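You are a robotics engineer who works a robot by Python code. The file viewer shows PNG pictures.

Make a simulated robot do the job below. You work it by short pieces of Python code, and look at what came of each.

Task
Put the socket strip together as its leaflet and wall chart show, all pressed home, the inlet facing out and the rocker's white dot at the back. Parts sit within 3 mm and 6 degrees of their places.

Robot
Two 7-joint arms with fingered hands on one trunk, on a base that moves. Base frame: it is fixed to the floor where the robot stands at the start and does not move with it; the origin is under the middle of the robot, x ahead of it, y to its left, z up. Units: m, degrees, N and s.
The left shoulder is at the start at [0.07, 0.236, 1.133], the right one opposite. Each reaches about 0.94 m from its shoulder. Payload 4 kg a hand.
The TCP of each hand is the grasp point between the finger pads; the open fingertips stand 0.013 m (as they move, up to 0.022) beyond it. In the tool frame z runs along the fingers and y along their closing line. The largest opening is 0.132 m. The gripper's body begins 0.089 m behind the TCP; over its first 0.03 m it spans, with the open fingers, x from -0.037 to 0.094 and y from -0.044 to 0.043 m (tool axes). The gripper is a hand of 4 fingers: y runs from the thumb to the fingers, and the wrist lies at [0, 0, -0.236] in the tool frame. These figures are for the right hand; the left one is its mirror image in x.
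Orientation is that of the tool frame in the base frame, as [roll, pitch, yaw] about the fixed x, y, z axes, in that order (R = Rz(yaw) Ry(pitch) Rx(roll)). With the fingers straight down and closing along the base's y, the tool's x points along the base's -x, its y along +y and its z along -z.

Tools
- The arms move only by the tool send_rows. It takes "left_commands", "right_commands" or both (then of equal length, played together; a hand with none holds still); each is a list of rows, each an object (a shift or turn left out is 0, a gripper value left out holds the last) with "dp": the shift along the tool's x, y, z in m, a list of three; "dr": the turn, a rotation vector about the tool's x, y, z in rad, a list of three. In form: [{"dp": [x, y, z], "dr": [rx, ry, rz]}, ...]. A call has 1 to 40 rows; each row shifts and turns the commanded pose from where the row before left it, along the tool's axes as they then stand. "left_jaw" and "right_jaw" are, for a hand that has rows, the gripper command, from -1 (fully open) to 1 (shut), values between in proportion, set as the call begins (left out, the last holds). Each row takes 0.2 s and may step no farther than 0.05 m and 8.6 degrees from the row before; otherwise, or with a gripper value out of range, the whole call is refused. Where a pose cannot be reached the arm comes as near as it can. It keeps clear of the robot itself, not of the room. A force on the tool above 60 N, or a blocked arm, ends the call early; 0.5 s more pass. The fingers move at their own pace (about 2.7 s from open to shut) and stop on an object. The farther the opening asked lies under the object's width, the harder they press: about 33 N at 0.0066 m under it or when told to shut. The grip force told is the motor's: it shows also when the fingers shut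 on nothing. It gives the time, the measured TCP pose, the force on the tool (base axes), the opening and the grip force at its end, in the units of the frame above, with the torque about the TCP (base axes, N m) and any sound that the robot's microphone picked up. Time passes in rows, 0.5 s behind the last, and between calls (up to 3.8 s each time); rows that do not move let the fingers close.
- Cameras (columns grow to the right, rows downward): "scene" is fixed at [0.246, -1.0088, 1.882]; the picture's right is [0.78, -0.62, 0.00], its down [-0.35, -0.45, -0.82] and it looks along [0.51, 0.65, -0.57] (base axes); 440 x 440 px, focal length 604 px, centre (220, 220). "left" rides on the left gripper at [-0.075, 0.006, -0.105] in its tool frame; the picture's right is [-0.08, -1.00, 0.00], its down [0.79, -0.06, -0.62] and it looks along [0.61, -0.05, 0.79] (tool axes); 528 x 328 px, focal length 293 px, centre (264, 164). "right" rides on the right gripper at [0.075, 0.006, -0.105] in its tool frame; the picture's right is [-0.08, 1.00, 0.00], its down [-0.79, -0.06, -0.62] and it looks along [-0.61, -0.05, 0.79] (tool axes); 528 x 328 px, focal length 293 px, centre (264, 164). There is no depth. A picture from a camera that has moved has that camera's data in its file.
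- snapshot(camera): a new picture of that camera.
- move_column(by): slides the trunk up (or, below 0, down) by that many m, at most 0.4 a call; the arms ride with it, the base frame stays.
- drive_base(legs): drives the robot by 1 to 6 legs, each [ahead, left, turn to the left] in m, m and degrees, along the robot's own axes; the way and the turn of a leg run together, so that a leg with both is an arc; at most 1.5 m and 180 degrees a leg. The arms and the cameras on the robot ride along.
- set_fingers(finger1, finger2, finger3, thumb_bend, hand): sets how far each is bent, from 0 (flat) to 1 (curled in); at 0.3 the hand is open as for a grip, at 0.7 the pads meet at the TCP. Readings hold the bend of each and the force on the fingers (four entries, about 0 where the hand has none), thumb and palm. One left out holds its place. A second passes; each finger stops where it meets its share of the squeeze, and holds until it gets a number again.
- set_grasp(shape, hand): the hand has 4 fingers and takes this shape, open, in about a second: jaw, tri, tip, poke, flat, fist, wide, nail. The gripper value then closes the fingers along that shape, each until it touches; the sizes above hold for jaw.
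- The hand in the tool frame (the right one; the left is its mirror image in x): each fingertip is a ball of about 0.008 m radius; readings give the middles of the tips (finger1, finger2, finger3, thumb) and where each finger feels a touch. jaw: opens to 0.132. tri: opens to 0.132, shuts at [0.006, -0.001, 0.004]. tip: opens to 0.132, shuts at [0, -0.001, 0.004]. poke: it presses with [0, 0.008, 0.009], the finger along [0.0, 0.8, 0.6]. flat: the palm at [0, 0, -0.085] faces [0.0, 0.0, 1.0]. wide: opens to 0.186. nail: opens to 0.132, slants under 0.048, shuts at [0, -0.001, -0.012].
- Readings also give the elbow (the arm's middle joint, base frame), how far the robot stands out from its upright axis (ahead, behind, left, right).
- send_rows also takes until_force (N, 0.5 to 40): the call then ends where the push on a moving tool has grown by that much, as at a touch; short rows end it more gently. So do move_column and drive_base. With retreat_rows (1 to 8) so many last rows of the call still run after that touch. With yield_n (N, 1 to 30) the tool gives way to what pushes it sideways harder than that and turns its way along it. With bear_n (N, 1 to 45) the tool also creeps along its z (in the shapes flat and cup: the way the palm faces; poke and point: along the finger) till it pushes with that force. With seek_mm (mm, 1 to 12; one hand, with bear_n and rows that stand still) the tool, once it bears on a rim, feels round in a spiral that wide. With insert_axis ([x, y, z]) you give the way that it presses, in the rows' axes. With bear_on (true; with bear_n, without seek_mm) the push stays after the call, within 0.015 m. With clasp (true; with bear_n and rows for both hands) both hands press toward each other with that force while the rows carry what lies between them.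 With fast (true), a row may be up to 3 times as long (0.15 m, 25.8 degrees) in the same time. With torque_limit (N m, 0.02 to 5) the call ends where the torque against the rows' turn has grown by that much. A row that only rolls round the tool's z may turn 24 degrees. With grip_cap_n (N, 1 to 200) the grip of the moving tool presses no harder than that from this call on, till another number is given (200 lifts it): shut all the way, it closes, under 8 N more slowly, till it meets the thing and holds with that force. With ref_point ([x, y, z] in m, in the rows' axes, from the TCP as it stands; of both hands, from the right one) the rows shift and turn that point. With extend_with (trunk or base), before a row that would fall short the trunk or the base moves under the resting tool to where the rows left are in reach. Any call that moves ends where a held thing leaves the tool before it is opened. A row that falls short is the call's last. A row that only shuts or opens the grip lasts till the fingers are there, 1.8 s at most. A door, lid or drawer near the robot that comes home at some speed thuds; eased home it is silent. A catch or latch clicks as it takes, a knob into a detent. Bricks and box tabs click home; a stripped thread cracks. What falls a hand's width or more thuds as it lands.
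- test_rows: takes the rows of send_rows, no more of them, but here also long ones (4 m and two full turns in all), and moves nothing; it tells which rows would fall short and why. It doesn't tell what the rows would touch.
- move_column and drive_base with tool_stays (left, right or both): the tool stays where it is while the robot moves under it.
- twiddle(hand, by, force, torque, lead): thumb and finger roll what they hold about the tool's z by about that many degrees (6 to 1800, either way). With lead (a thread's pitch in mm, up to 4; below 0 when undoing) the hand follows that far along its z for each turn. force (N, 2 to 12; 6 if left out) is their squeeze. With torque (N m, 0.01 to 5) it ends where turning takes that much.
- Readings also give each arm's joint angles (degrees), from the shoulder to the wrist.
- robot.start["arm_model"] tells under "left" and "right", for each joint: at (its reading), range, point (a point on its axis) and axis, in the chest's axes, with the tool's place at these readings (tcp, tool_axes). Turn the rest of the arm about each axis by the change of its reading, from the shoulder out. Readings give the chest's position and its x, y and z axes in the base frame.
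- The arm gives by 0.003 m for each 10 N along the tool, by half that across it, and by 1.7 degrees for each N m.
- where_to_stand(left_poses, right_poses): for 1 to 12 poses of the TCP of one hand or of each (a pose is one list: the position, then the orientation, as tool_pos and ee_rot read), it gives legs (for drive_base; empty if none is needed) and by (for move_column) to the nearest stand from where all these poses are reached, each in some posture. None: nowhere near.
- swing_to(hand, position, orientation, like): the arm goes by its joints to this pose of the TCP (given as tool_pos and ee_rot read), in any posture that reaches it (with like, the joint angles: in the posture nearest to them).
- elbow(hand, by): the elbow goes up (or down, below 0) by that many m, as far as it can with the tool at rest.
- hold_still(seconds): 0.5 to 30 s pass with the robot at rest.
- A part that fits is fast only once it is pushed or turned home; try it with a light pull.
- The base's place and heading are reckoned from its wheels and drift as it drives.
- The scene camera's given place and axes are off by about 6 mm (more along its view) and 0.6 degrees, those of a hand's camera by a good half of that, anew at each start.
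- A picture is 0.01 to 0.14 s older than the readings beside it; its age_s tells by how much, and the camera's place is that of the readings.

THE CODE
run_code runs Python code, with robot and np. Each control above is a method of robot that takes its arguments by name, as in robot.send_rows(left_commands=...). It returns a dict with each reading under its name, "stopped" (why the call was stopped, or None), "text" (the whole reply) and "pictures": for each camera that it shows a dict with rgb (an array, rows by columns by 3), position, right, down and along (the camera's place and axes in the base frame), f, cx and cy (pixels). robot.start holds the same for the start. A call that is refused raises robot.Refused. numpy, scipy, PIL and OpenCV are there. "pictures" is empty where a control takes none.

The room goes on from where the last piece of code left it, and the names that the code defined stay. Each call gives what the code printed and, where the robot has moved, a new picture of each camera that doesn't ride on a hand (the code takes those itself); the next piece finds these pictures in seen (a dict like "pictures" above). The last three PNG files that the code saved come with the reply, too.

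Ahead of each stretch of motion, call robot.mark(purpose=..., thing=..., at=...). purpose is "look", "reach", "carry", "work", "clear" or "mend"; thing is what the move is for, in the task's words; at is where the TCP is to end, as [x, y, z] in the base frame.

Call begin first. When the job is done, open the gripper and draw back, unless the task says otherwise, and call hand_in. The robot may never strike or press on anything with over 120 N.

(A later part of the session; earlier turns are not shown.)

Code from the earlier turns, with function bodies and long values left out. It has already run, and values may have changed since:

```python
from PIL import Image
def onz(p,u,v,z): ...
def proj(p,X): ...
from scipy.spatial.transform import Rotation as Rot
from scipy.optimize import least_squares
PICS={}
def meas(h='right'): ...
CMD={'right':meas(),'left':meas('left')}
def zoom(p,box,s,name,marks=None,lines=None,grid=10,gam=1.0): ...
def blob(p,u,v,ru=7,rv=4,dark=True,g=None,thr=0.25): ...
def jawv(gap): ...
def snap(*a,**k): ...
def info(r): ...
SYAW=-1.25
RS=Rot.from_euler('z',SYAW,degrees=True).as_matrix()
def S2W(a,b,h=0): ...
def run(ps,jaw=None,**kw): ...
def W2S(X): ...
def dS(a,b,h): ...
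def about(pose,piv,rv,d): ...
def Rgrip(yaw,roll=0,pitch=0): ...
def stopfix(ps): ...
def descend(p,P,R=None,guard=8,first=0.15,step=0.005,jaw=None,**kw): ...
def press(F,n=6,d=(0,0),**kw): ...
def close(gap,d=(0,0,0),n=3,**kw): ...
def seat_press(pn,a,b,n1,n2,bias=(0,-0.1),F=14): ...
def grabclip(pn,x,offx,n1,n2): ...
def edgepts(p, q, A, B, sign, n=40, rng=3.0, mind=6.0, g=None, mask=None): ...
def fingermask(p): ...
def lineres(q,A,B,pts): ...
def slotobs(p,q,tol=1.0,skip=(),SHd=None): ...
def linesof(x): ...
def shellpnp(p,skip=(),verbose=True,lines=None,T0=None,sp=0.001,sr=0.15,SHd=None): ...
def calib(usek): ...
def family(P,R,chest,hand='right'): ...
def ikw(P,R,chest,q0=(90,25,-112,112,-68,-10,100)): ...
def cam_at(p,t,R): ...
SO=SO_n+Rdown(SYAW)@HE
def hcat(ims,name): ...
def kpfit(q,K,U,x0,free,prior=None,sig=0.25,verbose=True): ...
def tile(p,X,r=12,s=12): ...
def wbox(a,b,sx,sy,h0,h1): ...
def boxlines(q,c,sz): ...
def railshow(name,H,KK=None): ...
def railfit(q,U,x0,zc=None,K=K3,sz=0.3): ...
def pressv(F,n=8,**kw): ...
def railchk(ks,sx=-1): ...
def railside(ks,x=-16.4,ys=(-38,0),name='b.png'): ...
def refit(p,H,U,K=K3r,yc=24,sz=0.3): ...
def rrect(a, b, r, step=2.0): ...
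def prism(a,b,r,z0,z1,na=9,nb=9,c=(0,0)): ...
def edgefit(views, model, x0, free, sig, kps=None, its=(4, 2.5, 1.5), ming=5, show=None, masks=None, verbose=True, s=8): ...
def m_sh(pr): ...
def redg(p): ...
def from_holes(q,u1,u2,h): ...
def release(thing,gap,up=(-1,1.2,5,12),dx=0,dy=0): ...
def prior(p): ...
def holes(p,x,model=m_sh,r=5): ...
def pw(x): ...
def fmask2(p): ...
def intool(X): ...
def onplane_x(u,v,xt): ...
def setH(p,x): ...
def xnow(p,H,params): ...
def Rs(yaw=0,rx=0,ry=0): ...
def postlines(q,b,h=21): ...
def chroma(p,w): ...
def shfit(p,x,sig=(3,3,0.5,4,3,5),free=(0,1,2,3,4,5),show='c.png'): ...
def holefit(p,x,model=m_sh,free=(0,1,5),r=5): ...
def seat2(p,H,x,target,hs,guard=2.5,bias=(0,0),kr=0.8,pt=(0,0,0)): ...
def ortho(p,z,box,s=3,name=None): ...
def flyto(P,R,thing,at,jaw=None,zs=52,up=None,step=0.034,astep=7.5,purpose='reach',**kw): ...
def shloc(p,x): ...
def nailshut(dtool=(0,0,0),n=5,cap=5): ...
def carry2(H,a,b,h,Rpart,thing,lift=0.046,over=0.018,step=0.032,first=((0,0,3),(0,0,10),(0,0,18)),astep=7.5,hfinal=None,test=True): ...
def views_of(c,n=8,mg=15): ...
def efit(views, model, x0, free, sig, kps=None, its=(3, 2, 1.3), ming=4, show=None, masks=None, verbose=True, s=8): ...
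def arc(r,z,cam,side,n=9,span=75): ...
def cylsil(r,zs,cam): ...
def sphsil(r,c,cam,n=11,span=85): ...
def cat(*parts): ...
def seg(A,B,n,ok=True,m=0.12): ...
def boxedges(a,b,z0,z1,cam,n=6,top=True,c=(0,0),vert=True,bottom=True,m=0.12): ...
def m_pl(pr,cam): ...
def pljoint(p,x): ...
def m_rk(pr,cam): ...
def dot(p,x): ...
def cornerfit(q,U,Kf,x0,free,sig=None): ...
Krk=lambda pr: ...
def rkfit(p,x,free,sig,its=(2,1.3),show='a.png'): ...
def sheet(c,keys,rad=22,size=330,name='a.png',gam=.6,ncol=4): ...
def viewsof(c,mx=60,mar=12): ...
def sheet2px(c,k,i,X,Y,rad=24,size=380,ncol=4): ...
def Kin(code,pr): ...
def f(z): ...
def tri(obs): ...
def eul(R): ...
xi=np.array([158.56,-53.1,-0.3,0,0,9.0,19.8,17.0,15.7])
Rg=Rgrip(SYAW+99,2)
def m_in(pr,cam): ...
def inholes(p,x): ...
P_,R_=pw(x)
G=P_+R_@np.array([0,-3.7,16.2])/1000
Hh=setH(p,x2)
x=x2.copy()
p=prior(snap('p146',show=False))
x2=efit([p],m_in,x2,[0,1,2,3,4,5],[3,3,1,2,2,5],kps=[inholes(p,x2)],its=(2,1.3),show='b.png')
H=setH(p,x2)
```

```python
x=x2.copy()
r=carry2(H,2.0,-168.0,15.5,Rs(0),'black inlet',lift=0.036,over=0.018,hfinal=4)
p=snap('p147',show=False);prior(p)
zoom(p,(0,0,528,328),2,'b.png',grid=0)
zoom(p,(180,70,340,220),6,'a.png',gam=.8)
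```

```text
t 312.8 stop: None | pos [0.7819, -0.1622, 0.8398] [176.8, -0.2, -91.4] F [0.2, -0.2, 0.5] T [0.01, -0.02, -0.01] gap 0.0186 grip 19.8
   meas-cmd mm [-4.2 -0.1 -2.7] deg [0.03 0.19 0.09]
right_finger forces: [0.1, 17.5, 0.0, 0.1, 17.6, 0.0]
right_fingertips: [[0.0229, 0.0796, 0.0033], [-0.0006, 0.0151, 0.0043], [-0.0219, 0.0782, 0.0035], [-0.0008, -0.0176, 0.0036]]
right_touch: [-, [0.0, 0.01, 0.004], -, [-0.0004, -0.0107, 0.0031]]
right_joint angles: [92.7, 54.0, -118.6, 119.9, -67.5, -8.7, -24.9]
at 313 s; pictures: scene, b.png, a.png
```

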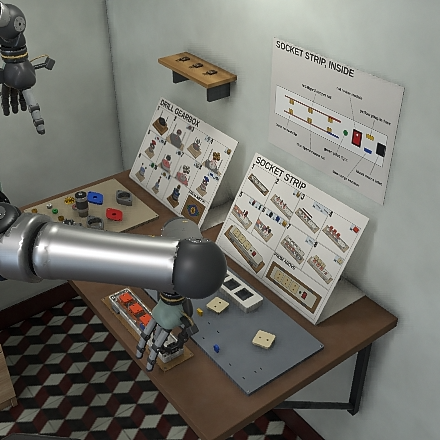

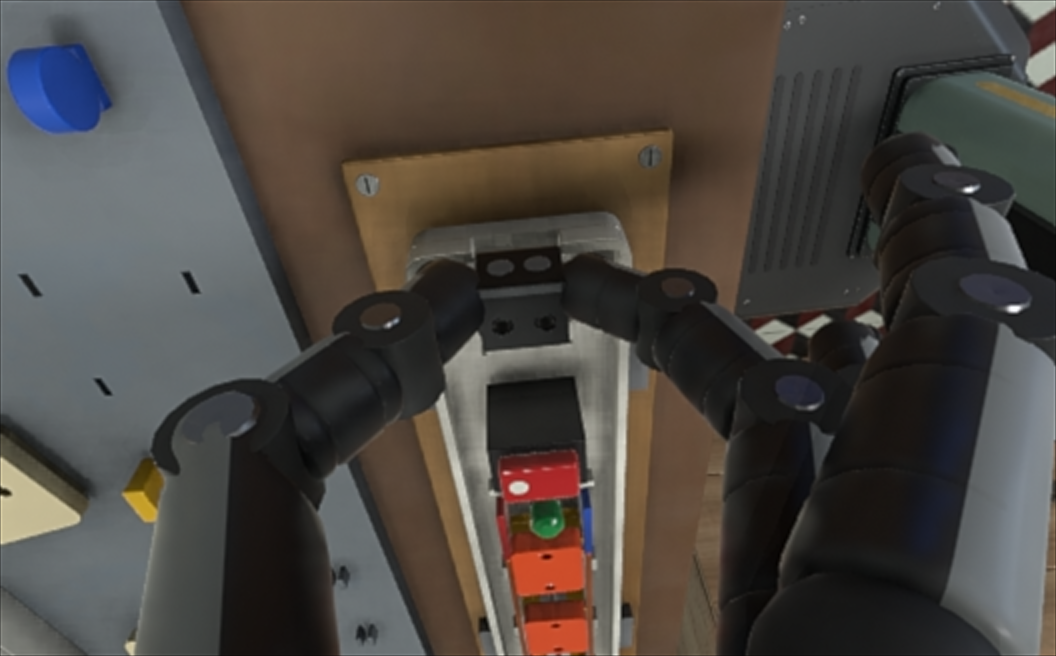

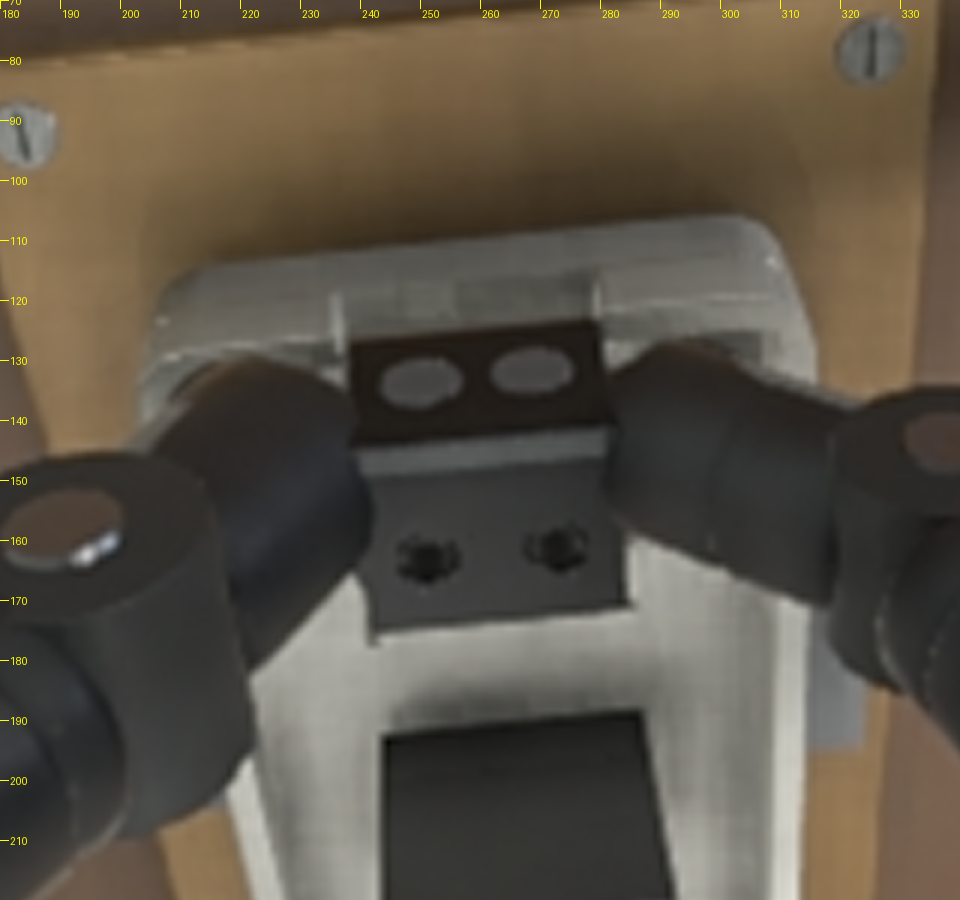

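```python
def locate(p,E,pts=(),sp=1.2,sr=0.15,its=(3,2,1.3),show='b.png',mask=None,kpf=None,s=5):
    # E: list of seg() in shell mm; pts: [(xyz, finder)]
    prior(p);t0,R0=p['T'];o=W2S(t0);X,T,V=cat(*E)
    K=np.array([a for a,_ in pts]).reshape(-1,3)-o if len(pts) else np.zeros((1,3))
    kps=[[(i,fn(*proj(p['q'],S2W(*a)))) for i,(a,fn) in enumerate(pts)]]
    y=efit([p],lambda pr,cam:(X-o,T,V,K),np.r_[o,0,0,0],range(6),[sp]*3+[sr]*3,kps=kps,its=its,show=show,masks=[mask] if mask is not None else None,verbose=True,s=s)
    P_,R_=pw(y);D=RS@R_.T   # maps the fitted shell onto the nominal one
    t=t0+D@(t0-P_);R=D@R0;p['T']=(t,R);p['q']=cam_at(p,t,R);print('TCP',W2S(t).round(2),'corr',((t-t0)*1000).round(2));return p
EEND=[seg((-22,-176,-7.1),(22,-176,-7.1),14),seg((-12.5,-123.85,0),(12.5,-123.85,0),10),
 seg((13.75,-123.85,0),(13.75,-123.85,26),6),seg((-13.75,-123.85,0),(-13.75,-123.85,26),6),
 seg((29,-115,8.2),(29,20,8.2),14,m=0),seg((26,-115,7.85),(26,20,7.85),14,m=0),seg((-25.95,-135,7.65),(-25.95,20,7.65),16,m=0),seg((-29,-110,7.9),(-29,20,7.9),14,m=0)]
RDOT=((6.0,-114.25,32.3),lambda u,v:blob(p,u,v,7,6,dark=False,g=p['f32'][...,2],thr=0.4))
locate(p,EEND,[RDOT])
x1=xnow(p,H,x[6:]);print(x1.round(2))
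x1=efit([p],m_in,x1,[0,1,2,3,4,5],[1,1,.7,1.5,1.5,2],kps=[inholes(p,x1)],its=(2,1.3),show='a.png')
print('holes at',[W2S(pw(x1)[0]+pw(x1)[1]@np.array([s*5,2,0])/1000).round(2) for s in (1,-1)])
print('notch px',[proj(p['q'],S2W(s*11,-176,4)).round(1) for s in (1,-1)], 'rim top', proj(p['q'],S2W(18,-176,7.8)),proj(p['q'],S2W(-18,-176,7.8)))
```

```text
efit [-0.8, -171.73, 30.13, -0.03, -0.02, -0.05] n [63] med px 0.15
TCP [  -2.73 -172.82   28.16] corr [-0.98 -0.52 -0.99]
[  -3.02 -168.83   12.      0.1     0.31    0.21   20.4    17.37   15.85
   -8.71   -6.43]
efit [-3.2, -169.28, 12.4, -0.37, -0.29, -0.58, 20.4, 17.37, 15.85, -8.71, -6.43] n [45] med px 0.19
holes at [array([   1.82, -167.33,   12.41]), array([  -8.18, -167.23,   12.36])]
notch px [array([230.4, 122.8]), array([273.6, 118.6])] rim top [216.1166 127.9819] [288.3254 120.903 ]
at 313 s; pictures: b.png, a.png
```

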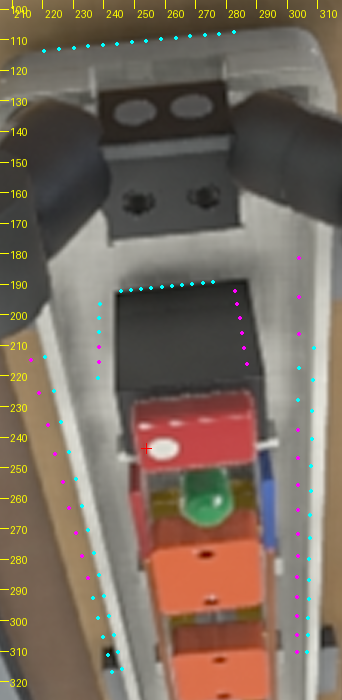

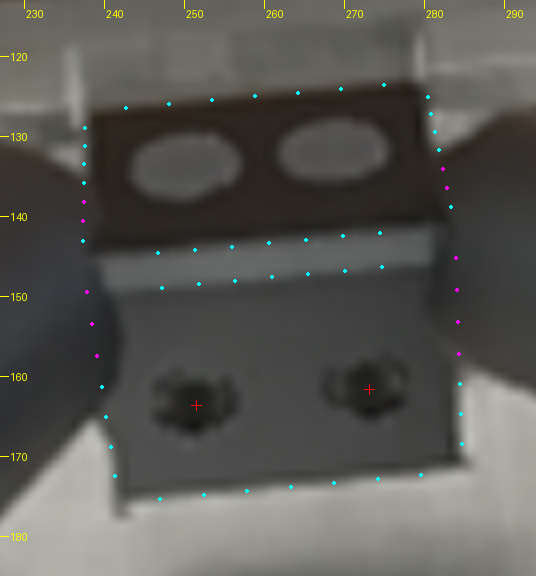

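```python
def locate(p,E,pts=(),sp=1.2,sr=0.15,its=(2.5,1.8,1.3),show='b.png',mask=None,s=5,d0=None):
    prior(p);t0,R0=p['T'];o=W2S(t0);X,T,V=cat(*E)
    K=np.array([a for a,_ in pts]).reshape(-1,3)-o if len(pts) else np.zeros((1,3))
    kps=[[(i,fn(*proj(p['q'],S2W(*a)))) for i,(a,fn) in enumerate(pts)]]
    d=np.zeros(3) if d0 is None else -np.array(d0,float)
    if len(pts): d=least_squares(lambda d:np.concatenate([(proj(p['q'],S2W(*(K[i]+o+d)))-uv)/.3 for i,uv in kps[0]]+[(d-[-1,0,1])/[2,1.2,1]]),np.zeros(3)).x
    y=efit([p],lambda pr,cam:(X-o,T,V,K),np.r_[o+d,0,0,0],range(6),[sp]*3+[sr]*3,kps=kps,its=its,show=show,masks=[mask] if mask is not None else None,verbose=True,s=s)
    P_,R_=pw(y);D=RS@R_.T
    t=t0+D@(t0-P_);R=D@R0;p['T']=(t,R);p['q']=cam_at(p,t,R);print('TCP',W2S(t).round(2),'corr',((t-t0)*1000).round(2));return p
RDOT=((6.0,-114.25,32.3),lambda u,v:blob(p,u+2,v,8,6,dark=False,g=p['f32'][...,2],thr=0.45))
locate(p,EEND,[RDOT])
x1=xnow(p,H,x[6:]);print(x1.round(2))
x1=efit([p],m_in,x1,[0,1,2,3,4,5],[1,1,.7,1.5,1.5,2],kps=[inholes(p,x1)],its=(2,1.3),show='a.png')
print('holes at',[W2S(pw(x1)[0]+pw(x1)[1]@np.array([s*5,2,0])/1000).round(2) for s in (1,-1)])
print('notch px',[proj(p['q'],S2W(s*11,-176,4)).round(1) for s in (1,-1)], 'rim top', proj(p['q'],S2W(18,-176,7.8)),proj(p['q'],S2W(-18,-176,7.8)))
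```

```text
efit [-3.83, -171.84, 30.24, -0.01, 0.01, -0.03] n [94] med px 0.1
TCP [   0.3  -172.71   28.05] corr [ 2.05 -0.48 -1.1 ]
[   0.02 -168.72   11.89    0.09    0.27    0.2    20.4    17.37   15.85
   -8.71   -6.43]
efit [-0.16, -169.17, 12.28, -0.38, -0.33, -0.6, 20.4, 17.37, 15.85, -8.71, -6.43] n [45] med px 0.19
holes at [array([   4.86, -167.23,   12.3 ]), array([  -5.14, -167.12,   12.24])]
notch px [array([236.4, 122.2]), array([279.6, 117.9])] rim top [222.1633 127.3174] [294.4576 120.2303]
at 313 s; pictures: b.png, a.png
```

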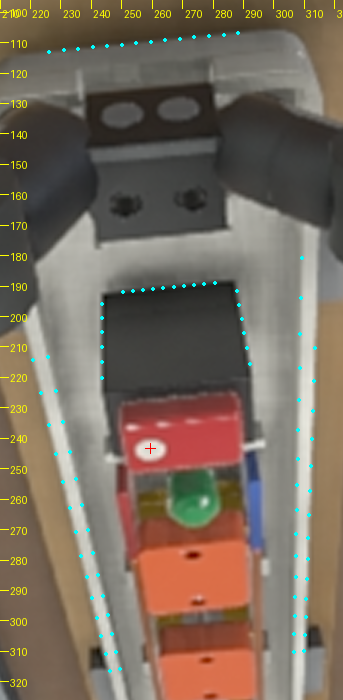

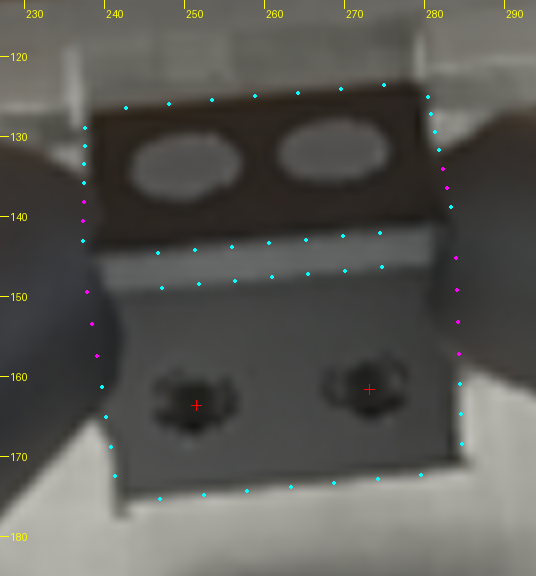

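```python
x=x1.copy();H=setH(p,x)
P0,R0_=CMD['right']
ps=[about((P0,R0_),P0,np.array([0.2,0.2,0.4]),dS(0.1,1.1,-h)) for h in (0.2,1.2,2.5,4,5.5,6.8)]
r=run(ps,until_force=3);info(r)
if r['stopped']: stopfix(ps)
p=snap('p148',show=False);locate(p,EEND,[RDOT])
x1=xnow(p,H,x[6:]);print(x1.round(2))
x1=efit([p],m_in,x1,[0,1,2,3,4,5],[1,1,.7,1.5,1.5,2],kps=[inholes(p,x1)],its=(2,1.3),show='a.png')
print('holes at',[W2S(pw(x1)[0]+pw(x1)[1]@np.array([s*5,2,0])/1000).round(2) for s in (1,-1)])
```

```text
t 314.8 stop: stopped in row 6 (right hand): the force on the tool changed by as much as was asked; the commanded pose now lies on the row's line, as far along as the tool got | pos [0.7827, -0.1605, 0.8349] [177.0, 0.1, -91.4] F [0.7, 0.1, 0.8] T [-0.03, 0.03, 0.03] gap 0.0187 grip 19.7
   meas-cmd mm [-3.5  0.5 -0.8] deg [ 0.12 -0.21 -0.31]
right_finger forces: [0.0, 18.6, 0.0, 0.1, 19.3, 0.1]
right_fingertips: [[0.0229, 0.0796, 0.0033], [-0.0006, 0.0151, 0.0043], [-0.0219, 0.0782, 0.0035], [0.0002, -0.0166, 0.0028]]
right_touch: [-, [0.0004, 0.0101, 0.004], -, [-0.0006, -0.0112, 0.0034]]
right_joint angles: [91.9, 54.0, -118.5, 119.7, -66.6, -9.4, -25.2]
stopped in row 6 (right hand): the force on the tool changed by as much as was asked; the commanded pose now lies on the row's line, as far along as the tool got
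efit [-1.67, -170.63, 24.77, -0.01, -0.07, -0.05] n [94] med px 0.1
TCP [   0.36 -170.81   23.4 ] corr [ 1.01 -0.11 -0.69]
[  -0.03 -167.18    7.65   -0.05   -0.57   -0.59   20.4    17.37   15.85
   -8.71   -6.43]
efit [0.07, -167.37, 7.82, -0.52, -1.43, -1.09, 20.4, 17.37, 15.85, -8.71, -6.43] n [44] med px 0.16
holes at [array([   5.1 , -165.46,    7.93]), array([  -4.89, -165.27,    7.68])]
at 315 s; pictures: scene, b.png, a.png
```

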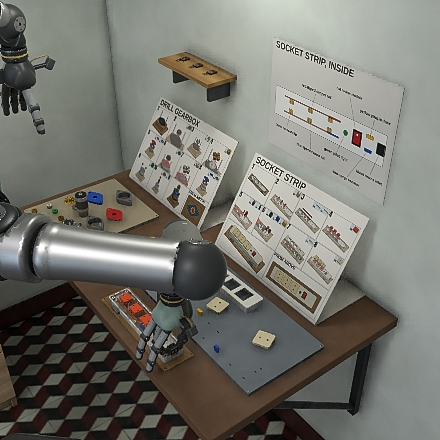

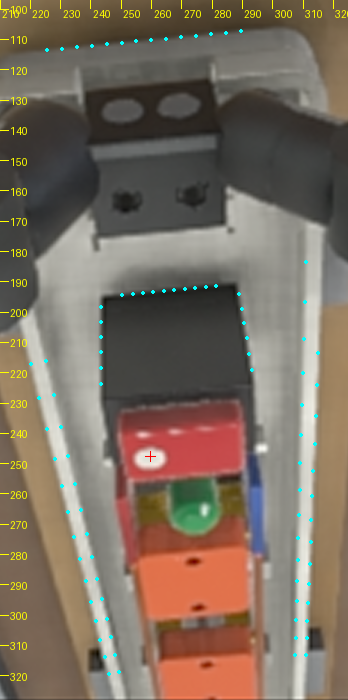

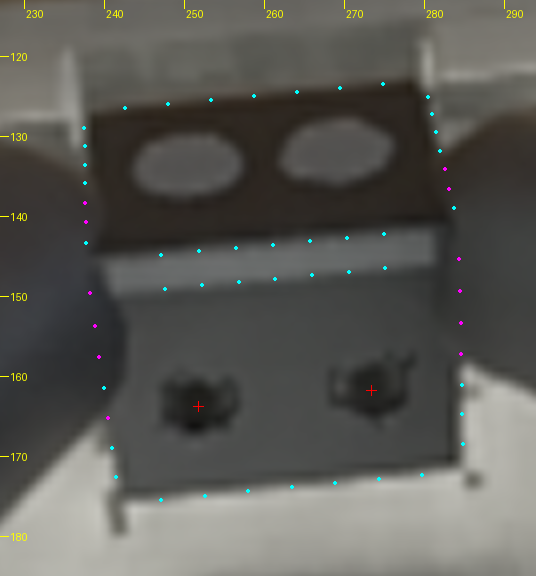

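```python
x=x1.copy();H=setH(p,x)
P0,R0_=CMD['right']
robot.mark(purpose='work',thing='black inlet',at=[float(v) for v in meas()[0]-[0,0,0.004]])
ps=[about((P0,R0_),P0,np.array([0.2,0.6,0.5]),dS(0,-0.1,-h)) for h in (1.5,3,4.5,5.5,6)]
r=run(ps,until_force=14);info(r)
if r['stopped']: stopfix(ps)
p=snap('p149',show=False);locate(p,EEND,[RDOT],show=None)
x1=xnow(p,H,x[6:]);print(x1.round(2))
x1=efit([p],m_in,x1,[0,1,2,3,4,5],[1,1,.7,1.5,1.5,2],kps=[inholes(p,x1)],its=(2,1.3),show='a.png')
```

```text
t 316.6 stop: stopped in row 5 (right hand): the force on the tool changed by as much as was asked; the commanded pose now lies on the row's line, as far along as the tool got | pos [0.7837, -0.1607, 0.8342] [176.7, 0.4, -90.6] F [-0.2, -1.7, 1.0] T [0.0, -0.07, -0.06] gap 0.0179 grip 20.3
   meas-cmd mm [-2.5  0.4  5.3] deg [ 0.22 -0.51 -0.01]
right_finger forces: [0.1, 18.7, 0.0, 0.1, 22.6, 0.1]
right_fingertips: [[0.0231, 0.0769, 0.0029], [0.0005, 0.0151, 0.0052], [-0.0219, 0.0782, 0.0035], [0.0001, -0.0173, 0.0031]]
right_touch: [-, [-0.0003, 0.0112, 0.0047], -, [0.0004, -0.0126, 0.0037]]
right_joint angles: [91.8, 54.0, -118.4, 119.3, -66.7, -9.0, -26.3]
stopped in row 5 (right hand): the force on the tool changed by as much as was asked; the commanded pose now lies on the row's line, as far along as the tool got
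efit [-0.61, -170.01, 24.84, -0.02, -0.02, -0.06] n [94] med px 0.1
TCP [   0.95 -171.07   23.01] corr [ 0.77 -0.55 -0.92]
[   0.54 -167.56    7.45   -0.26   -1.16   -0.31   20.4    17.37   15.85
   -8.71   -6.43]
efit [0.24, -167.58, 7.46, 0.1, -1.62, -0.05, 20.4, 17.37, 15.85, -8.71, -6.43] n [44] med px 0.17
at 317 s; pictures: scene, a.png
```

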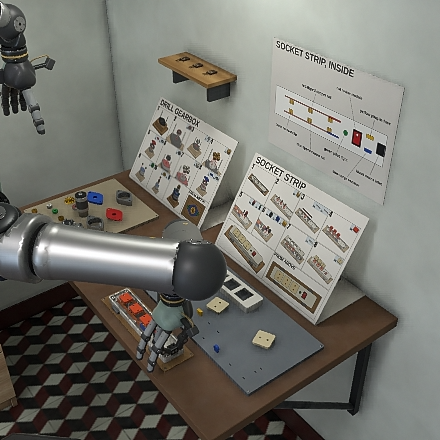

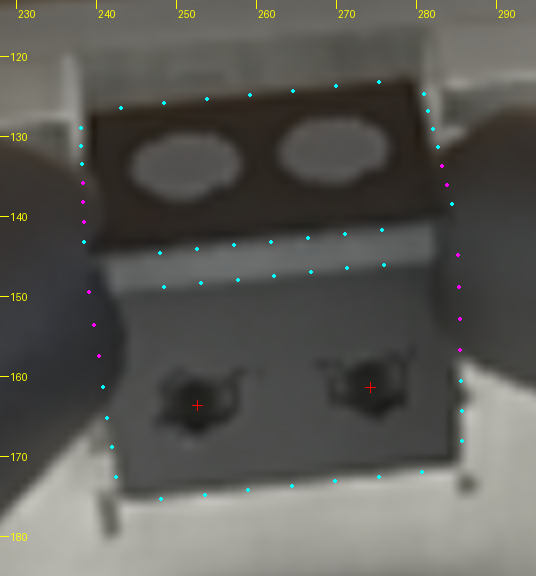

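```python
x=x1.copy();H=setH(p,x)
P0,R0_=CMD['right'];Pu=np.array([P0[0],P0[1],meas()[0][2]])
robot.mark(purpose='work',thing='black inlet',at=[float(v) for v in Pu+dS(0,4,18)])
ps=[(Pu+dS(0,0,0.8),R0_)]*2+[(Pu+dS(0,0,2),R0_),(Pu+dS(0,0,8),R0_),(Pu+dS(0,2,15),R0_),(Pu+dS(0,4,19),R0_)]
r=run(ps,jaw=jawv(0.025));info(r)
p=snap('p150',show=False);locate(p,EEND,[RDOT],show=None)
zoom(p,(180,70,340,220),6,'b.png',gam=.8)
```

```text
t 318.9 stop: None | pos [0.7835, -0.1561, 0.8523] [176.3, 0.7, -90.6] F [-0.4, 0.1, -0.8] T [0.02, 0.02, -0.01] gap 0.0246 grip 0.1
   meas-cmd mm [-2.8  1.  -0.9] deg [ 0.52 -0.11 -0.01]
right_finger forces: [0.0, 0.0, 0.0, 0.0, 0.0, 0.1]
right_fingertips: [[0.0228, 0.0997, -0.0097], [0.0001, 0.0193, 0.0048], [-0.0235, 0.1004, -0.0111], [-0.0003, -0.0215, 0.0027]]
right_joint angles: [93.6, 54.3, -117.1, 120.7, -68.8, -6.7, -25.0]
efit [-1.49, -163.84, 43.63, 0.0, -0.09, 0.01] n [94] med px 0.1
TCP [   0.87 -167.48   40.55] corr [ 1.14 -1.85 -1.55]
at 319 s; pictures: scene, b.png
```

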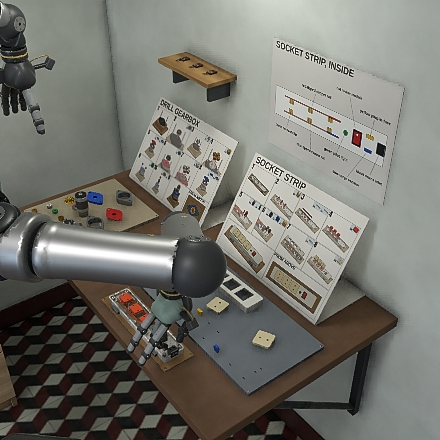

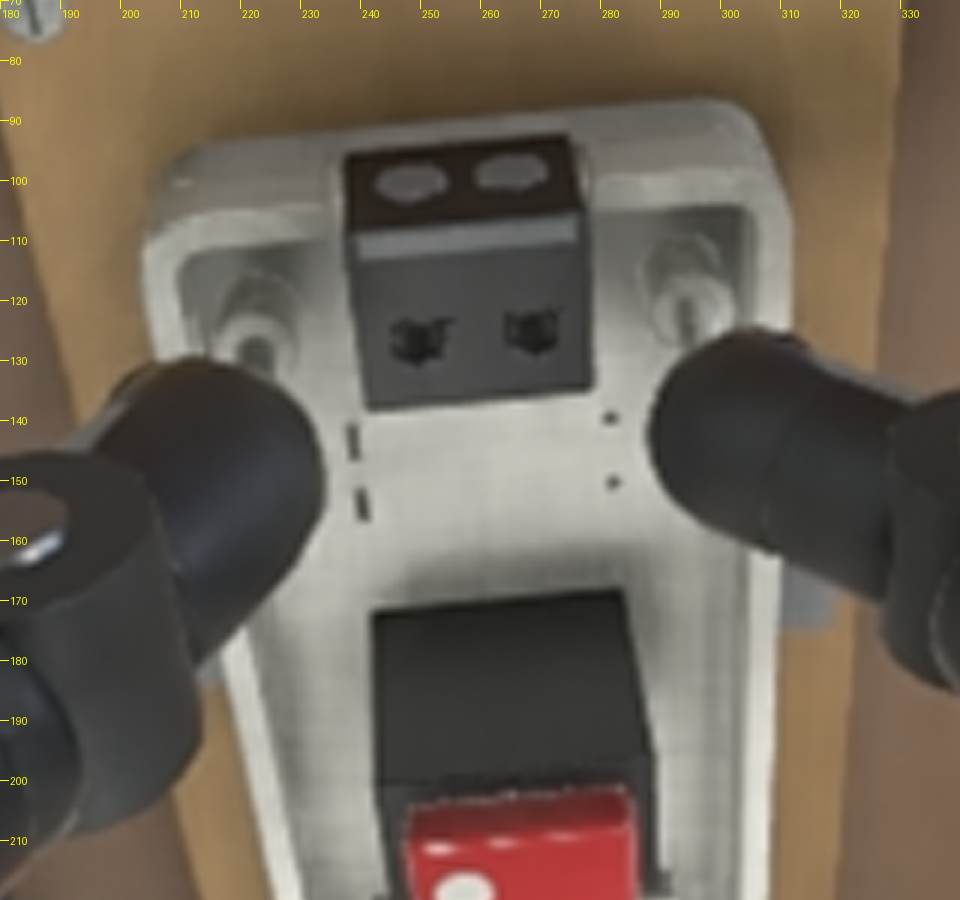

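```python
for h in (0,3,7.5):
    xx=np.r_[0,-167.5,h,0,0,0,x[6:]];P_,R_=pw(xx);print(h,proj(p['q'],P_+R_@np.array([5,2,15.85])/1000).round(1),proj(p['q'],P_+R_@np.array([10.2,-8.7,0])/1000).round(1))
xx=np.r_[0,-167.5,2,0,0,0,x[6:]]
def inholes2(p,uv): return [(i,blob(p,*uv[i],6,5,thr=0.4)) for i in (0,1)]
kp=inholes2(p,[(249.5,127),(268.5,125)])
s=least_squares(lambda h:np.concatenate([proj(p['q'],S2W(sx*5,-165.5,h[0]+15.85))-kp[i][1] for i,sx in enumerate((1,-1))]),[2]);print(s.x,s.fun.round(2));xx[2]=s.x[0]
xx=efit([p],m_in,xx,[0,1,2,3,4,5],[.3,.3,3,3,3,2],kps=[kp],its=(2,1.3),show='a.png')
```

```text
0 [249.8 128.5] [237.4  96.9]
3 [250.  131.6] [237.4  99.4]
7.5 [250.2 136.4] [237.4 103.3]
[-1.2818] [-0.36  0.14 -0.18 -0.09]
efit [0.16, -168.42, 0.19, -0.01, -0.56, -0.38, 20.4, 17.37, 15.85, -8.71, -6.43] n [56] med px 0.1
at 319 s; pictures: a.png
```

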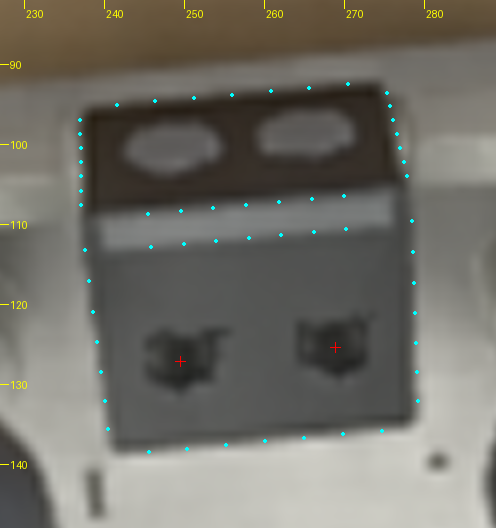

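```python
P0,R0_=CMD['right']
robot.mark(purpose='work',thing='black inlet',at=[float(v) for v in S2W(0,-167.5,31)])
ps=[(P0+dS(-0.3,0,-h),R0_) for h in (0.5,2,4,6)]
r=run(ps,jaw=jawv(0.001),grip_cap_n=10);info(r)
r=press(15,8)
p=snap('p151',show=False);locate(p,EEND,[RDOT],show=None)
zoom(p,(180,70,340,220),6,'b.png',gam=.8)
```

```text
t 321.0 stop: None | pos [0.7836, -0.1563, 0.8458] [176.3, 0.7, -90.6] F [-0.8, 0.7, -0.5] T [0.02, -0.02, -0.01] gap 0.0003 grip 9.7
   meas-cmd mm [-2.4  0.8 -1.4] deg [ 0.52 -0.11 -0.01]
right_finger forces: [0.1, 0.0, 0.1, 0.0, 0.0, 0.0]
right_fingertips: [[0.023, 0.0889, -0.0018], [-0.0006, 0.0046, 0.0049], [-0.0222, 0.09, -0.0011], [0.0004, -0.0067, 0.0033]]
right_joint angles: [92.8, 54.1, -117.3, 120.3, -68.2, -7.3, -25.3]
t 322.8 stop: None | pos [0.7842, -0.1568, 0.8415] [176.6, 0.4, -90.6] F [-0.2, -2.5, 14.8] T [-0.08, -0.05, 0.01] gap 0.0003 grip 9.9
   meas-cmd mm [-1.8  0.3 -5.7] deg [ 0.22 -0.41 -0.01]
right_mean force: [0.29, -2.44, 12.6]
right_finger forces: [0.0, 0.0, 0.0, 0.1, 0.0, 0.0]
right_fingertips: [[0.0234, 0.087, -0.0006], [-0.0006, 0.0046, 0.0049], [-0.0233, 0.0777, 0.0039], [0.0003, -0.0059, 0.0034]]
right_joint angles: [92.1, 53.7, -117.3, 119.7, -67.8, -8.0, -25.5]
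efit [-1.56, -165.71, 32.0, -0.02, -0.05, -0.01] n [91] med px 0.1
TCP [   1.14 -166.79   30.92] corr [ 1.34 -0.57 -0.54]
at 323 s; pictures: scene, b.png
```

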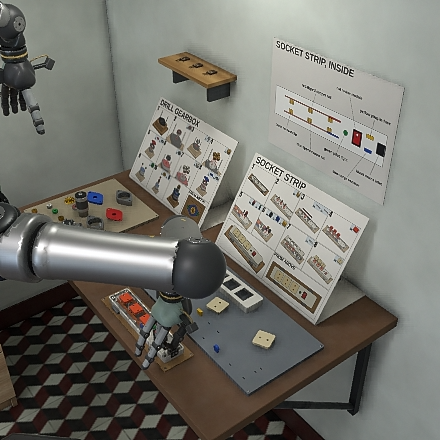

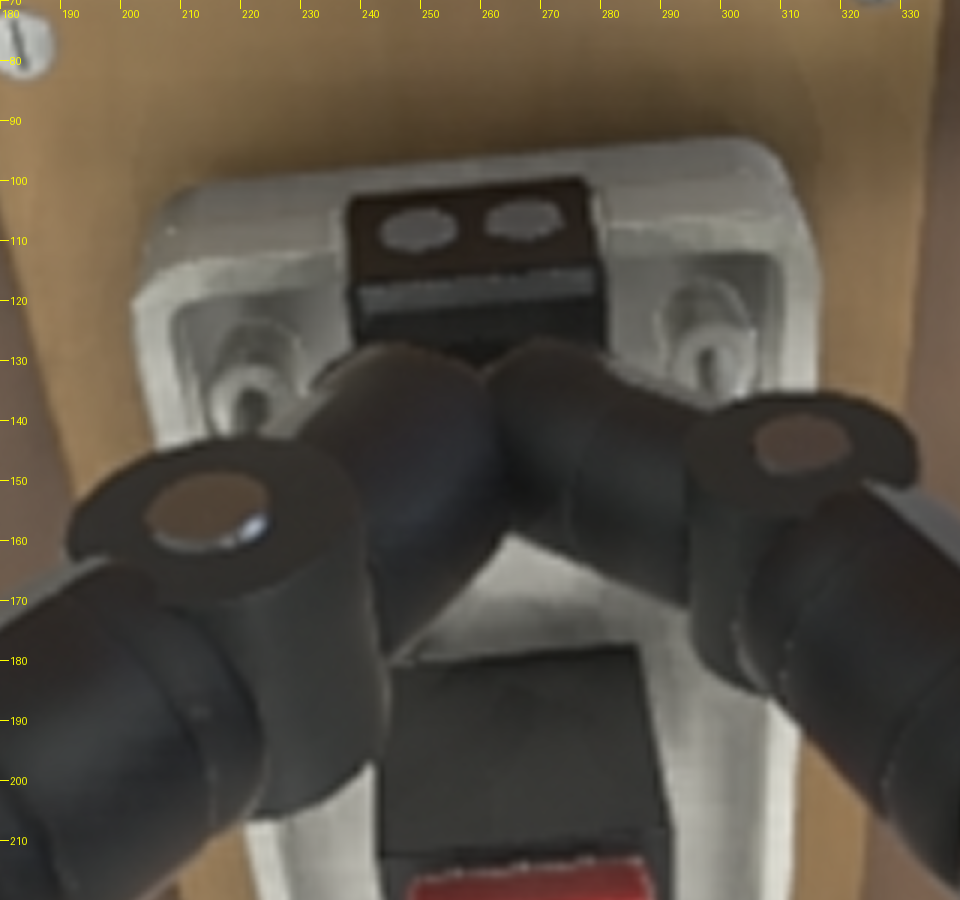

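```python
print(viewsof((86,-221,9),24))
print(viewsof((128,-96,7),24))
```

```text
[(0.108, 'p20', 17, 65, 0), (0.109, 'p19', 28, 66, 0), (0.11, 'p39', 122, 56, 0), (0.11, 'p40', 124, 57, 0), (0.111, 'p149', 24, 43, 0), (0.112, 'p148', 24, 46, 0), (0.113, 'p41', 127, 54, 0), (0.114, 'p151', 30, 26, 0), (0.117, 'p147', 34, 48, 0), (0.121, 'p150', 42, 23, 0), (0.122, 'p18', 48, 46, 0), (0.122, 'p38', 132, 51, 0), (0.131, 'p53', 486, 124, 1), (0.131, 'p54', 486, 123, 1), (0.132, 'p48', 376, 135, 0), (0.133, 'p47', 373, 134, 0), (0.135, 'p32', 148, 151, 0), (0.135, 'p33', 149, 152, 0), (0.136, 'p31', 149, 152, 0), (0.136, 'p5', 42, 156, 0), (0.139, 'p6', 40, 156, 0), (0.139, 'p7', 39, 157, 0), (0.139, 'p8', 42, 158, 0), (0.143, 'p52', 468, 104, 0)]
[(0.116, 'p145', 342, 64, 0), (0.118, 'p146', 343, 64, 0), (0.133, 'p144', 328, 45, 0), (0.134, 'p20', 344, 128, 0), (0.135, 'p19', 349, 129, 0), (0.135, 'p39', 425, 123, 0), (0.135, 'p40', 426, 123, 0), (0.138, 'p41', 422, 119, 0), (0.146, 'p38', 410, 113, 0), (0.148, 'p18', 337, 107, 0), (0.156, 'p142', 25, 183, 0), (0.157, 'p5', 309, 201, 0), (0.159, 'p32', 400, 193, 1), (0.159, 'p6', 304, 201, 0), (0.159, 'p7', 304, 202, 0), (0.16, 'p31', 400, 193, 0), (0.16, 'p33', 400, 193, 1), (0.16, 'p8', 305, 202, 0), (0.161, 'p141', 31, 176, 0), (0.162, 'p134', 32, 170, 0), (0.162, 'p136', 33, 174, 0), (0.162, 'p138', 34, 176, 0), (0.163, 'p135', 34, 173, 0), (0.163, 'p137', 35, 174, 0)]
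at 323 s; pictures: none, as the robot has not moved
```

```python
sheet((86,-221,9),['p20','p39','p148','p147','p53','p48','p32','p5'],rad=16,size=380,gam=.8,name='a.png')
sheet((128,-96,7),['p145','p144','p20','p39','p142','p5','p18','p32'],rad=16,size=380,gam=.8,name='b.png')
```

```text
at 323 s; pictures: a.png, b.png
```

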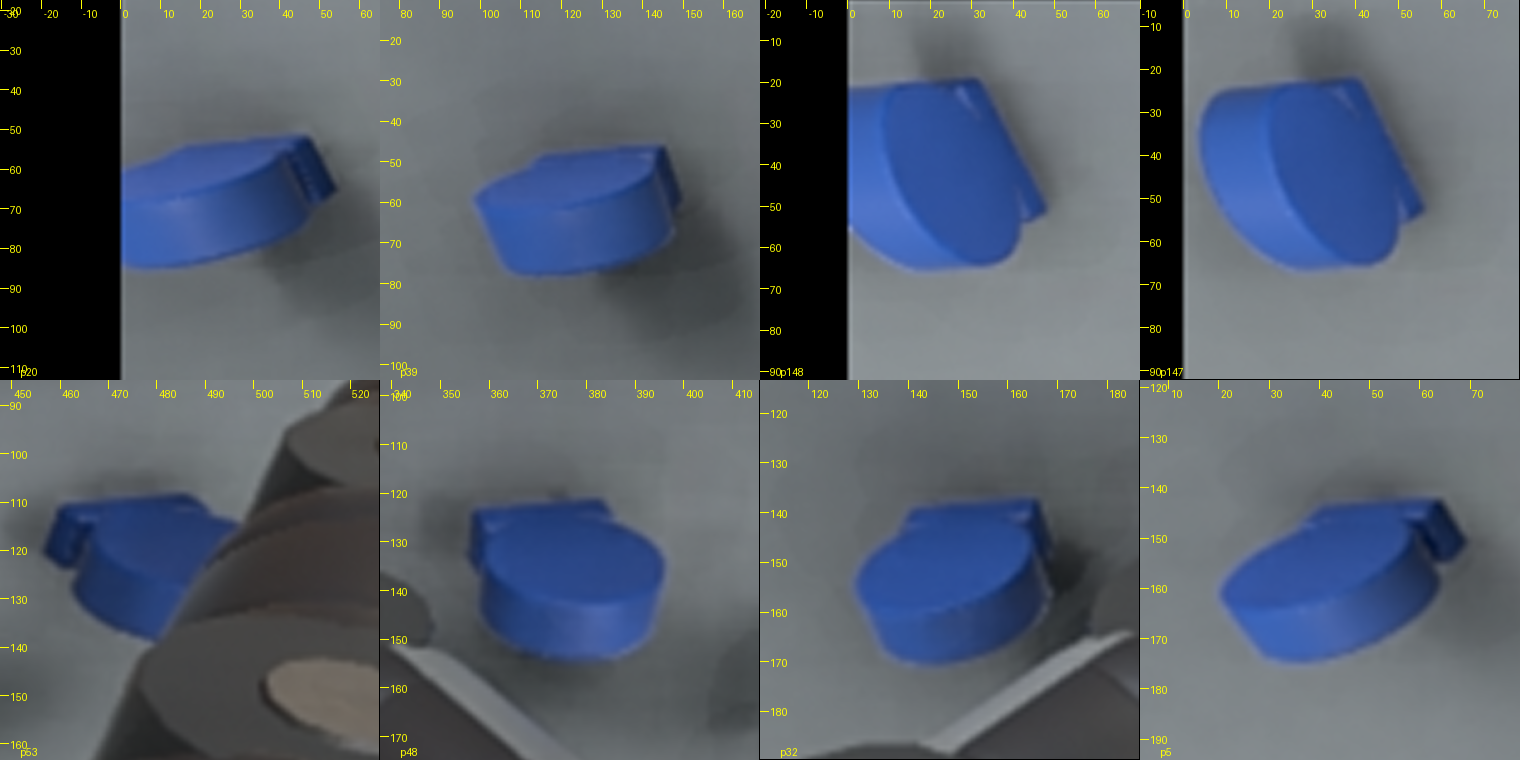

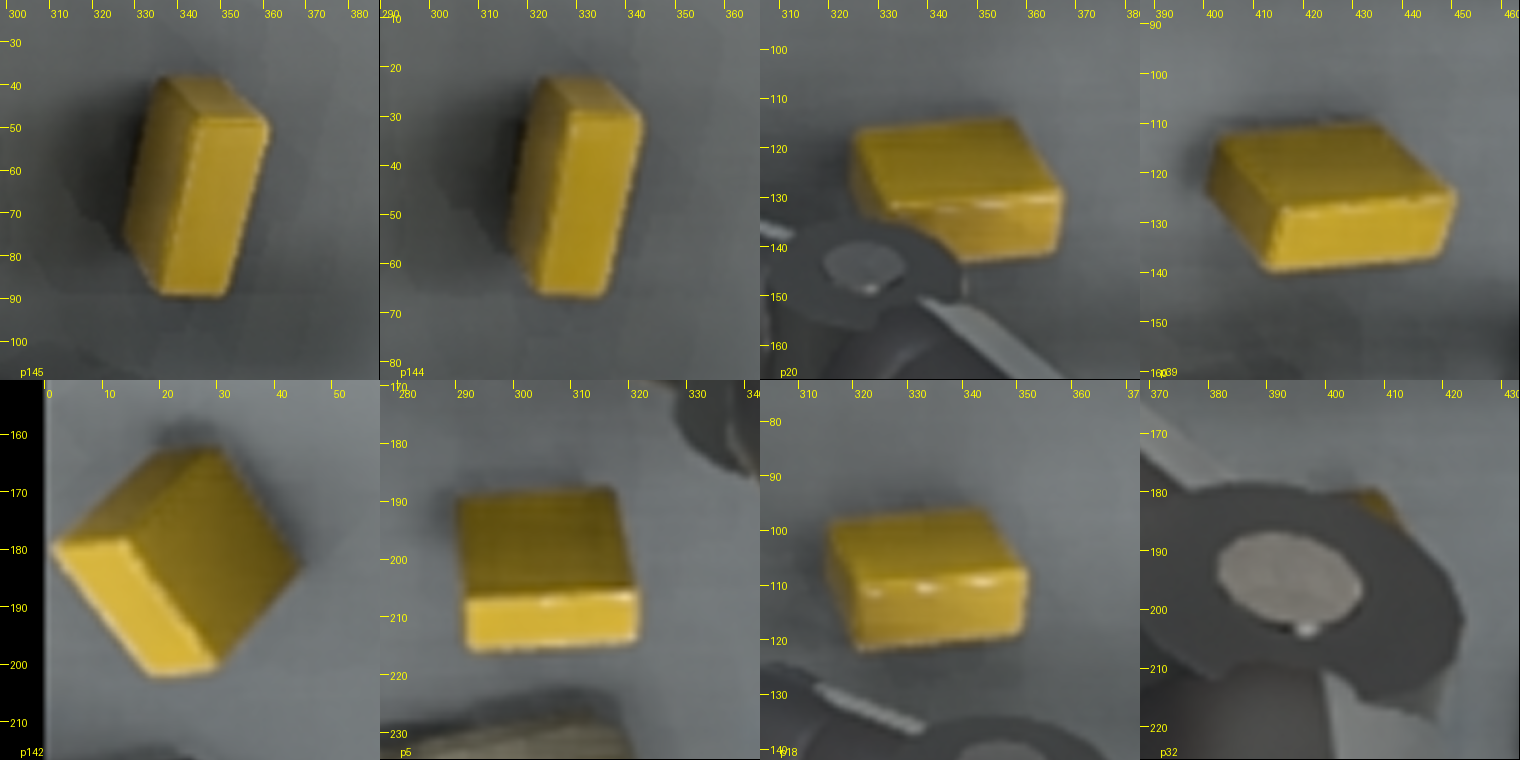

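```python
def m_va(pr,cam):
    D,t,zc,bl,bh=pr[:5];r=D/2;an=np.radians(np.linspace(-45,225,19));E=[]
    for s in(-1,1):
        X=np.c_[np.full(len(an),s*t/2),r*np.cos(an),zc+r*np.sin(an)];T=np.c_[0*an,-np.sin(an),np.cos(an)];N=np.c_[0*an,np.cos(an),np.sin(an)]
        rim=((cam-X)*N).sum(1)>3;face=cam[0]*s>t/2+8
        E.append((X,T,rim|face))
    d=np.array([cam[1],cam[2]-zc]);a0=np.arctan2(d[1],d[0]);da=np.arccos(r/np.linalg.norm(d))
    for k in(-1,1):
        a=a0+k*da;E.append(seg((-t/2,r*np.cos(a),zc+r*np.sin(a)),(t/2,r*np.cos(a),zc+r*np.sin(a)),5,np.sin(a)>-0.2,0.2))
    for s in(-1,1):
        E.append(seg((-t/2,s*bl/2,0),(t/2,s*bl/2,0),5,cam[1]*s>40,0.2))
        E.append(seg((s*t/2,-bl/2,0),(s*t/2,bl/2,0),7,cam[0]*s>25,0.1))
    return cat(*E)
def m_fu(pr,cam):
    a,b,h=pr[:3];E=[]
    vis={(0,s):s*cam[0]>a/2+1 for s in(-1,1)};vis.update({(1,s):s*cam[1]>b/2+1 for s in(-1,1)})
    for s in(-1,1):
        E.append(seg((s*a/2,-b/2,h),(s*a/2,b/2,h),9,not vis[0,s],.1));E.append(seg((-a/2,s*b/2,h),(a/2,s*b/2,h),5,not vis[1,s],.25))
        E.append(seg((s*a/2,-b/2,0),(s*a/2,b/2,0),9,vis[0,s],.1));E.append(seg((-a/2,s*b/2,0),(a/2,s*b/2,0),5,vis[1,s],.25))
        for s2 in(-1,1): E.append(seg((s*a/2,s2*b/2,0),(s*a/2,s2*b/2,h),6,vis[0,s]!=vis[1,s2],.15))
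    return cat(*E)
def colc(p,c,kind,rad=16):
    uv=proj(p['q'],S2W(*c));a=p['f32'];rp=rad/1000*293/((S2W(*c)-p['q']['position'])@p['q']['along'])*1.3
    m=(a[...,2]-a[...,0]>35) if kind=='b' else (a[...,0]-a[...,2]>28)
    yy,xx=np.mgrid[:328,:528];m&=(np.hypot(xx-uv[0],yy-uv[1])<rp);return np.array([xx[m].mean()+.5,yy[m].mean()+.5])
VA=[];
for k in ['p39','p147','p48','p32','p5']:
    pp=PICS[k];c0=W2S(onz(pp['q'],*colc(pp,(86,-221,9),'b'),SO[2]+0.0085))
    xv=np.r_[c0[0],c0[1],-0.3,0,0,0,16,6,9,12,2.5]
    xv=efit([pp],m_va,xv,[0,1,6,7,8,9],[2,2,1,1,1,1],its=(3,2,1.3),show='v_%s.png'%k,s=7);VA.append(xv)
hcat([Image.open('v_%s.png'%k) for k in ['p39','p147','p48','p32']],'a.png')
FU=[]
for k in ['p145','p144','p39','p142','p5','p18']:
    pp=PICS[k];c0=W2S(onz(pp['q'],*colc(pp,(128,-96,7),'y'),SO[2]+0.007))
    xv=np.r_[c0[0],c0[1],-0.3,0,0,0,6,16,14]
    xv=efit([pp],m_fu,xv,[0,1,6,7,8],[2,2,1,1,1],its=(3,2,1.3),show='v_%s.png'%k,s=7);FU.append(xv)
hcat([Image.open('v_%s.png'%k) for k in ['p145','p39','p142','p5']],'b.png')
```

```text
efit [88.02, -220.81, -0.3, 0.0, 0.0, 0.0, 15.86, 5.99, 9.58, 12.73, 2.5] n [45] med px 0.2
efit [87.19, -222.26, -0.3, 0.0, 0.0, 0.0, 15.53, 5.86, 9.8, 12.0, 2.5] n [43] med px 0.11
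efit [87.2, -221.2, -0.3, 0.0, 0.0, 0.0, 15.5, 5.91, 10.0, 12.64, 2.5] n [47] med px 0.19
efit [87.52, -220.78, -0.3, 0.0, 0.0, 0.0, 15.76, 5.79, 9.89, 8.89, 2.5] n [45] med px 0.16
efit [87.52, -221.1, -0.3, 0.0, 0.0, 0.0, 15.21, 5.81, 9.88, 12.57, 2.5] n [46] med px 0.1
efit [128.05, -96.44, -0.3, 0.0, 0.0, 0.0, 6.58, 15.33, 14.38] n [40] med px 0.1
efit [128.05, -96.59, -0.3, 0.0, 0.0, 0.0, 6.43, 15.08, 15.08] n [40] med px 0.19
efit [128.52, -96.36, -0.3, 0.0, 0.0, 0.0, 6.1, 15.12, 14.5] n [40] med px 0.11
efit [128.0, -97.07, -0.3, 0.0, 0.0, 0.0, 5.89, 15.17, 14.5] n [37] med px 0.09
efit [130.34, -98.42, -0.3, 0.0, 0.0, 0.0, 11.32, 14.96, 14.71] n [36] med px 0.21
efit [128.47, -98.51, -0.3, 0.0, 0.0, 0.0, 5.82, 14.72, 14.58] n [40] med px 0.11
at 323 s; pictures: v_p5.png, v_p18.png, b.png
```

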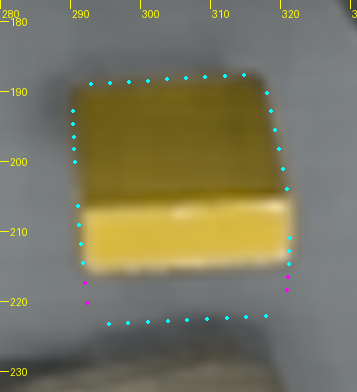

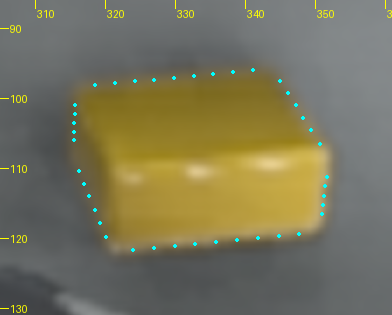

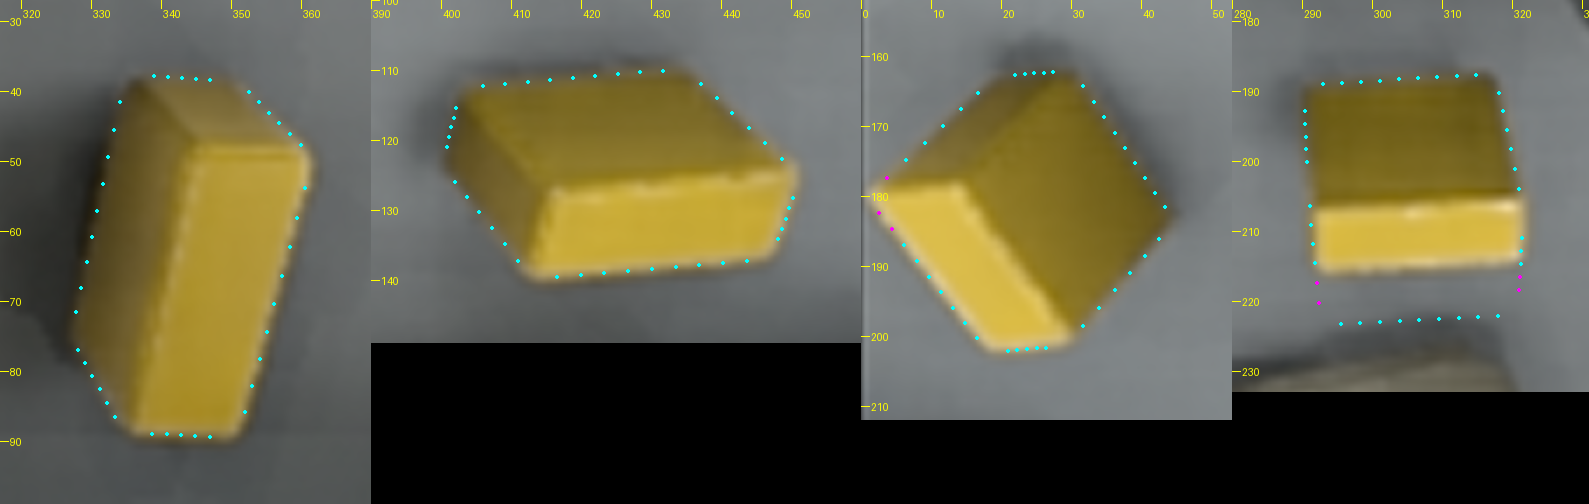

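```python
xv=np.r_[87.4,-221.2,-0.3,0,0,0,15.6,5.9,9.9,12.4,2.5]
G=S2W(87.4,-221.2,17.8)
CMD['right']=(np.array([CMD['right'][0][0],CMD['right'][0][1],CMD['right'][0][2]]),CMD['right'][1])
r=flyto(G+dS(2.5,-0.5,19),Rgrip(SYAW+90,5),'blue varistor',G,jaw=jawv(0.017),zs=46,grip_cap_n=24)
p=prior(snap('p152',show=False))
c0=W2S(onz(p['q'],*colc(p,(87.4,-221.2,9),'b'),SO[2]+0.0085));print(c0)
x=efit([p],m_va,xv,[0,1,5],[3,3,2],its=(4,2.5,1.5),show='a.png',s=10)
zoom(p,(0,0,528,328),2,'b.png',grid=0)
```

```text
t 324.7 stop: None | pos [0.869, -0.2123, 0.847] [175.2, 0.3, -91.0] F [0.2, 0.9, -0.4] T [0.0, 0.04, -0.01] gap 0.017 grip 0.1
   meas-cmd mm [-3.7  1.5 -0.6] deg [ 0.3  -0.21  0.25]
right_finger forces: [0.1, 0.0, 0.0, 0.0, 0.1, 0.0]
right_fingertips: [[0.0222, 0.1035, -0.0112], [0.0007, 0.0157, 0.0049], [-0.0227, 0.1031, -0.0116], [0.0, -0.0179, 0.0036]]
right_joint angles: [93.2, 52.1, -116.0, 100.0, -69.3, 1.6, -41.5]
[  86.8279 -221.1523    8.5   ]
efit [86.97, -221.34, -0.3, 0.0, 0.0, 0.06, 15.6, 5.9, 9.9, 12.4, 2.5] n [32] med px 0.11
at 325 s; pictures: scene, a.png, b.png
```

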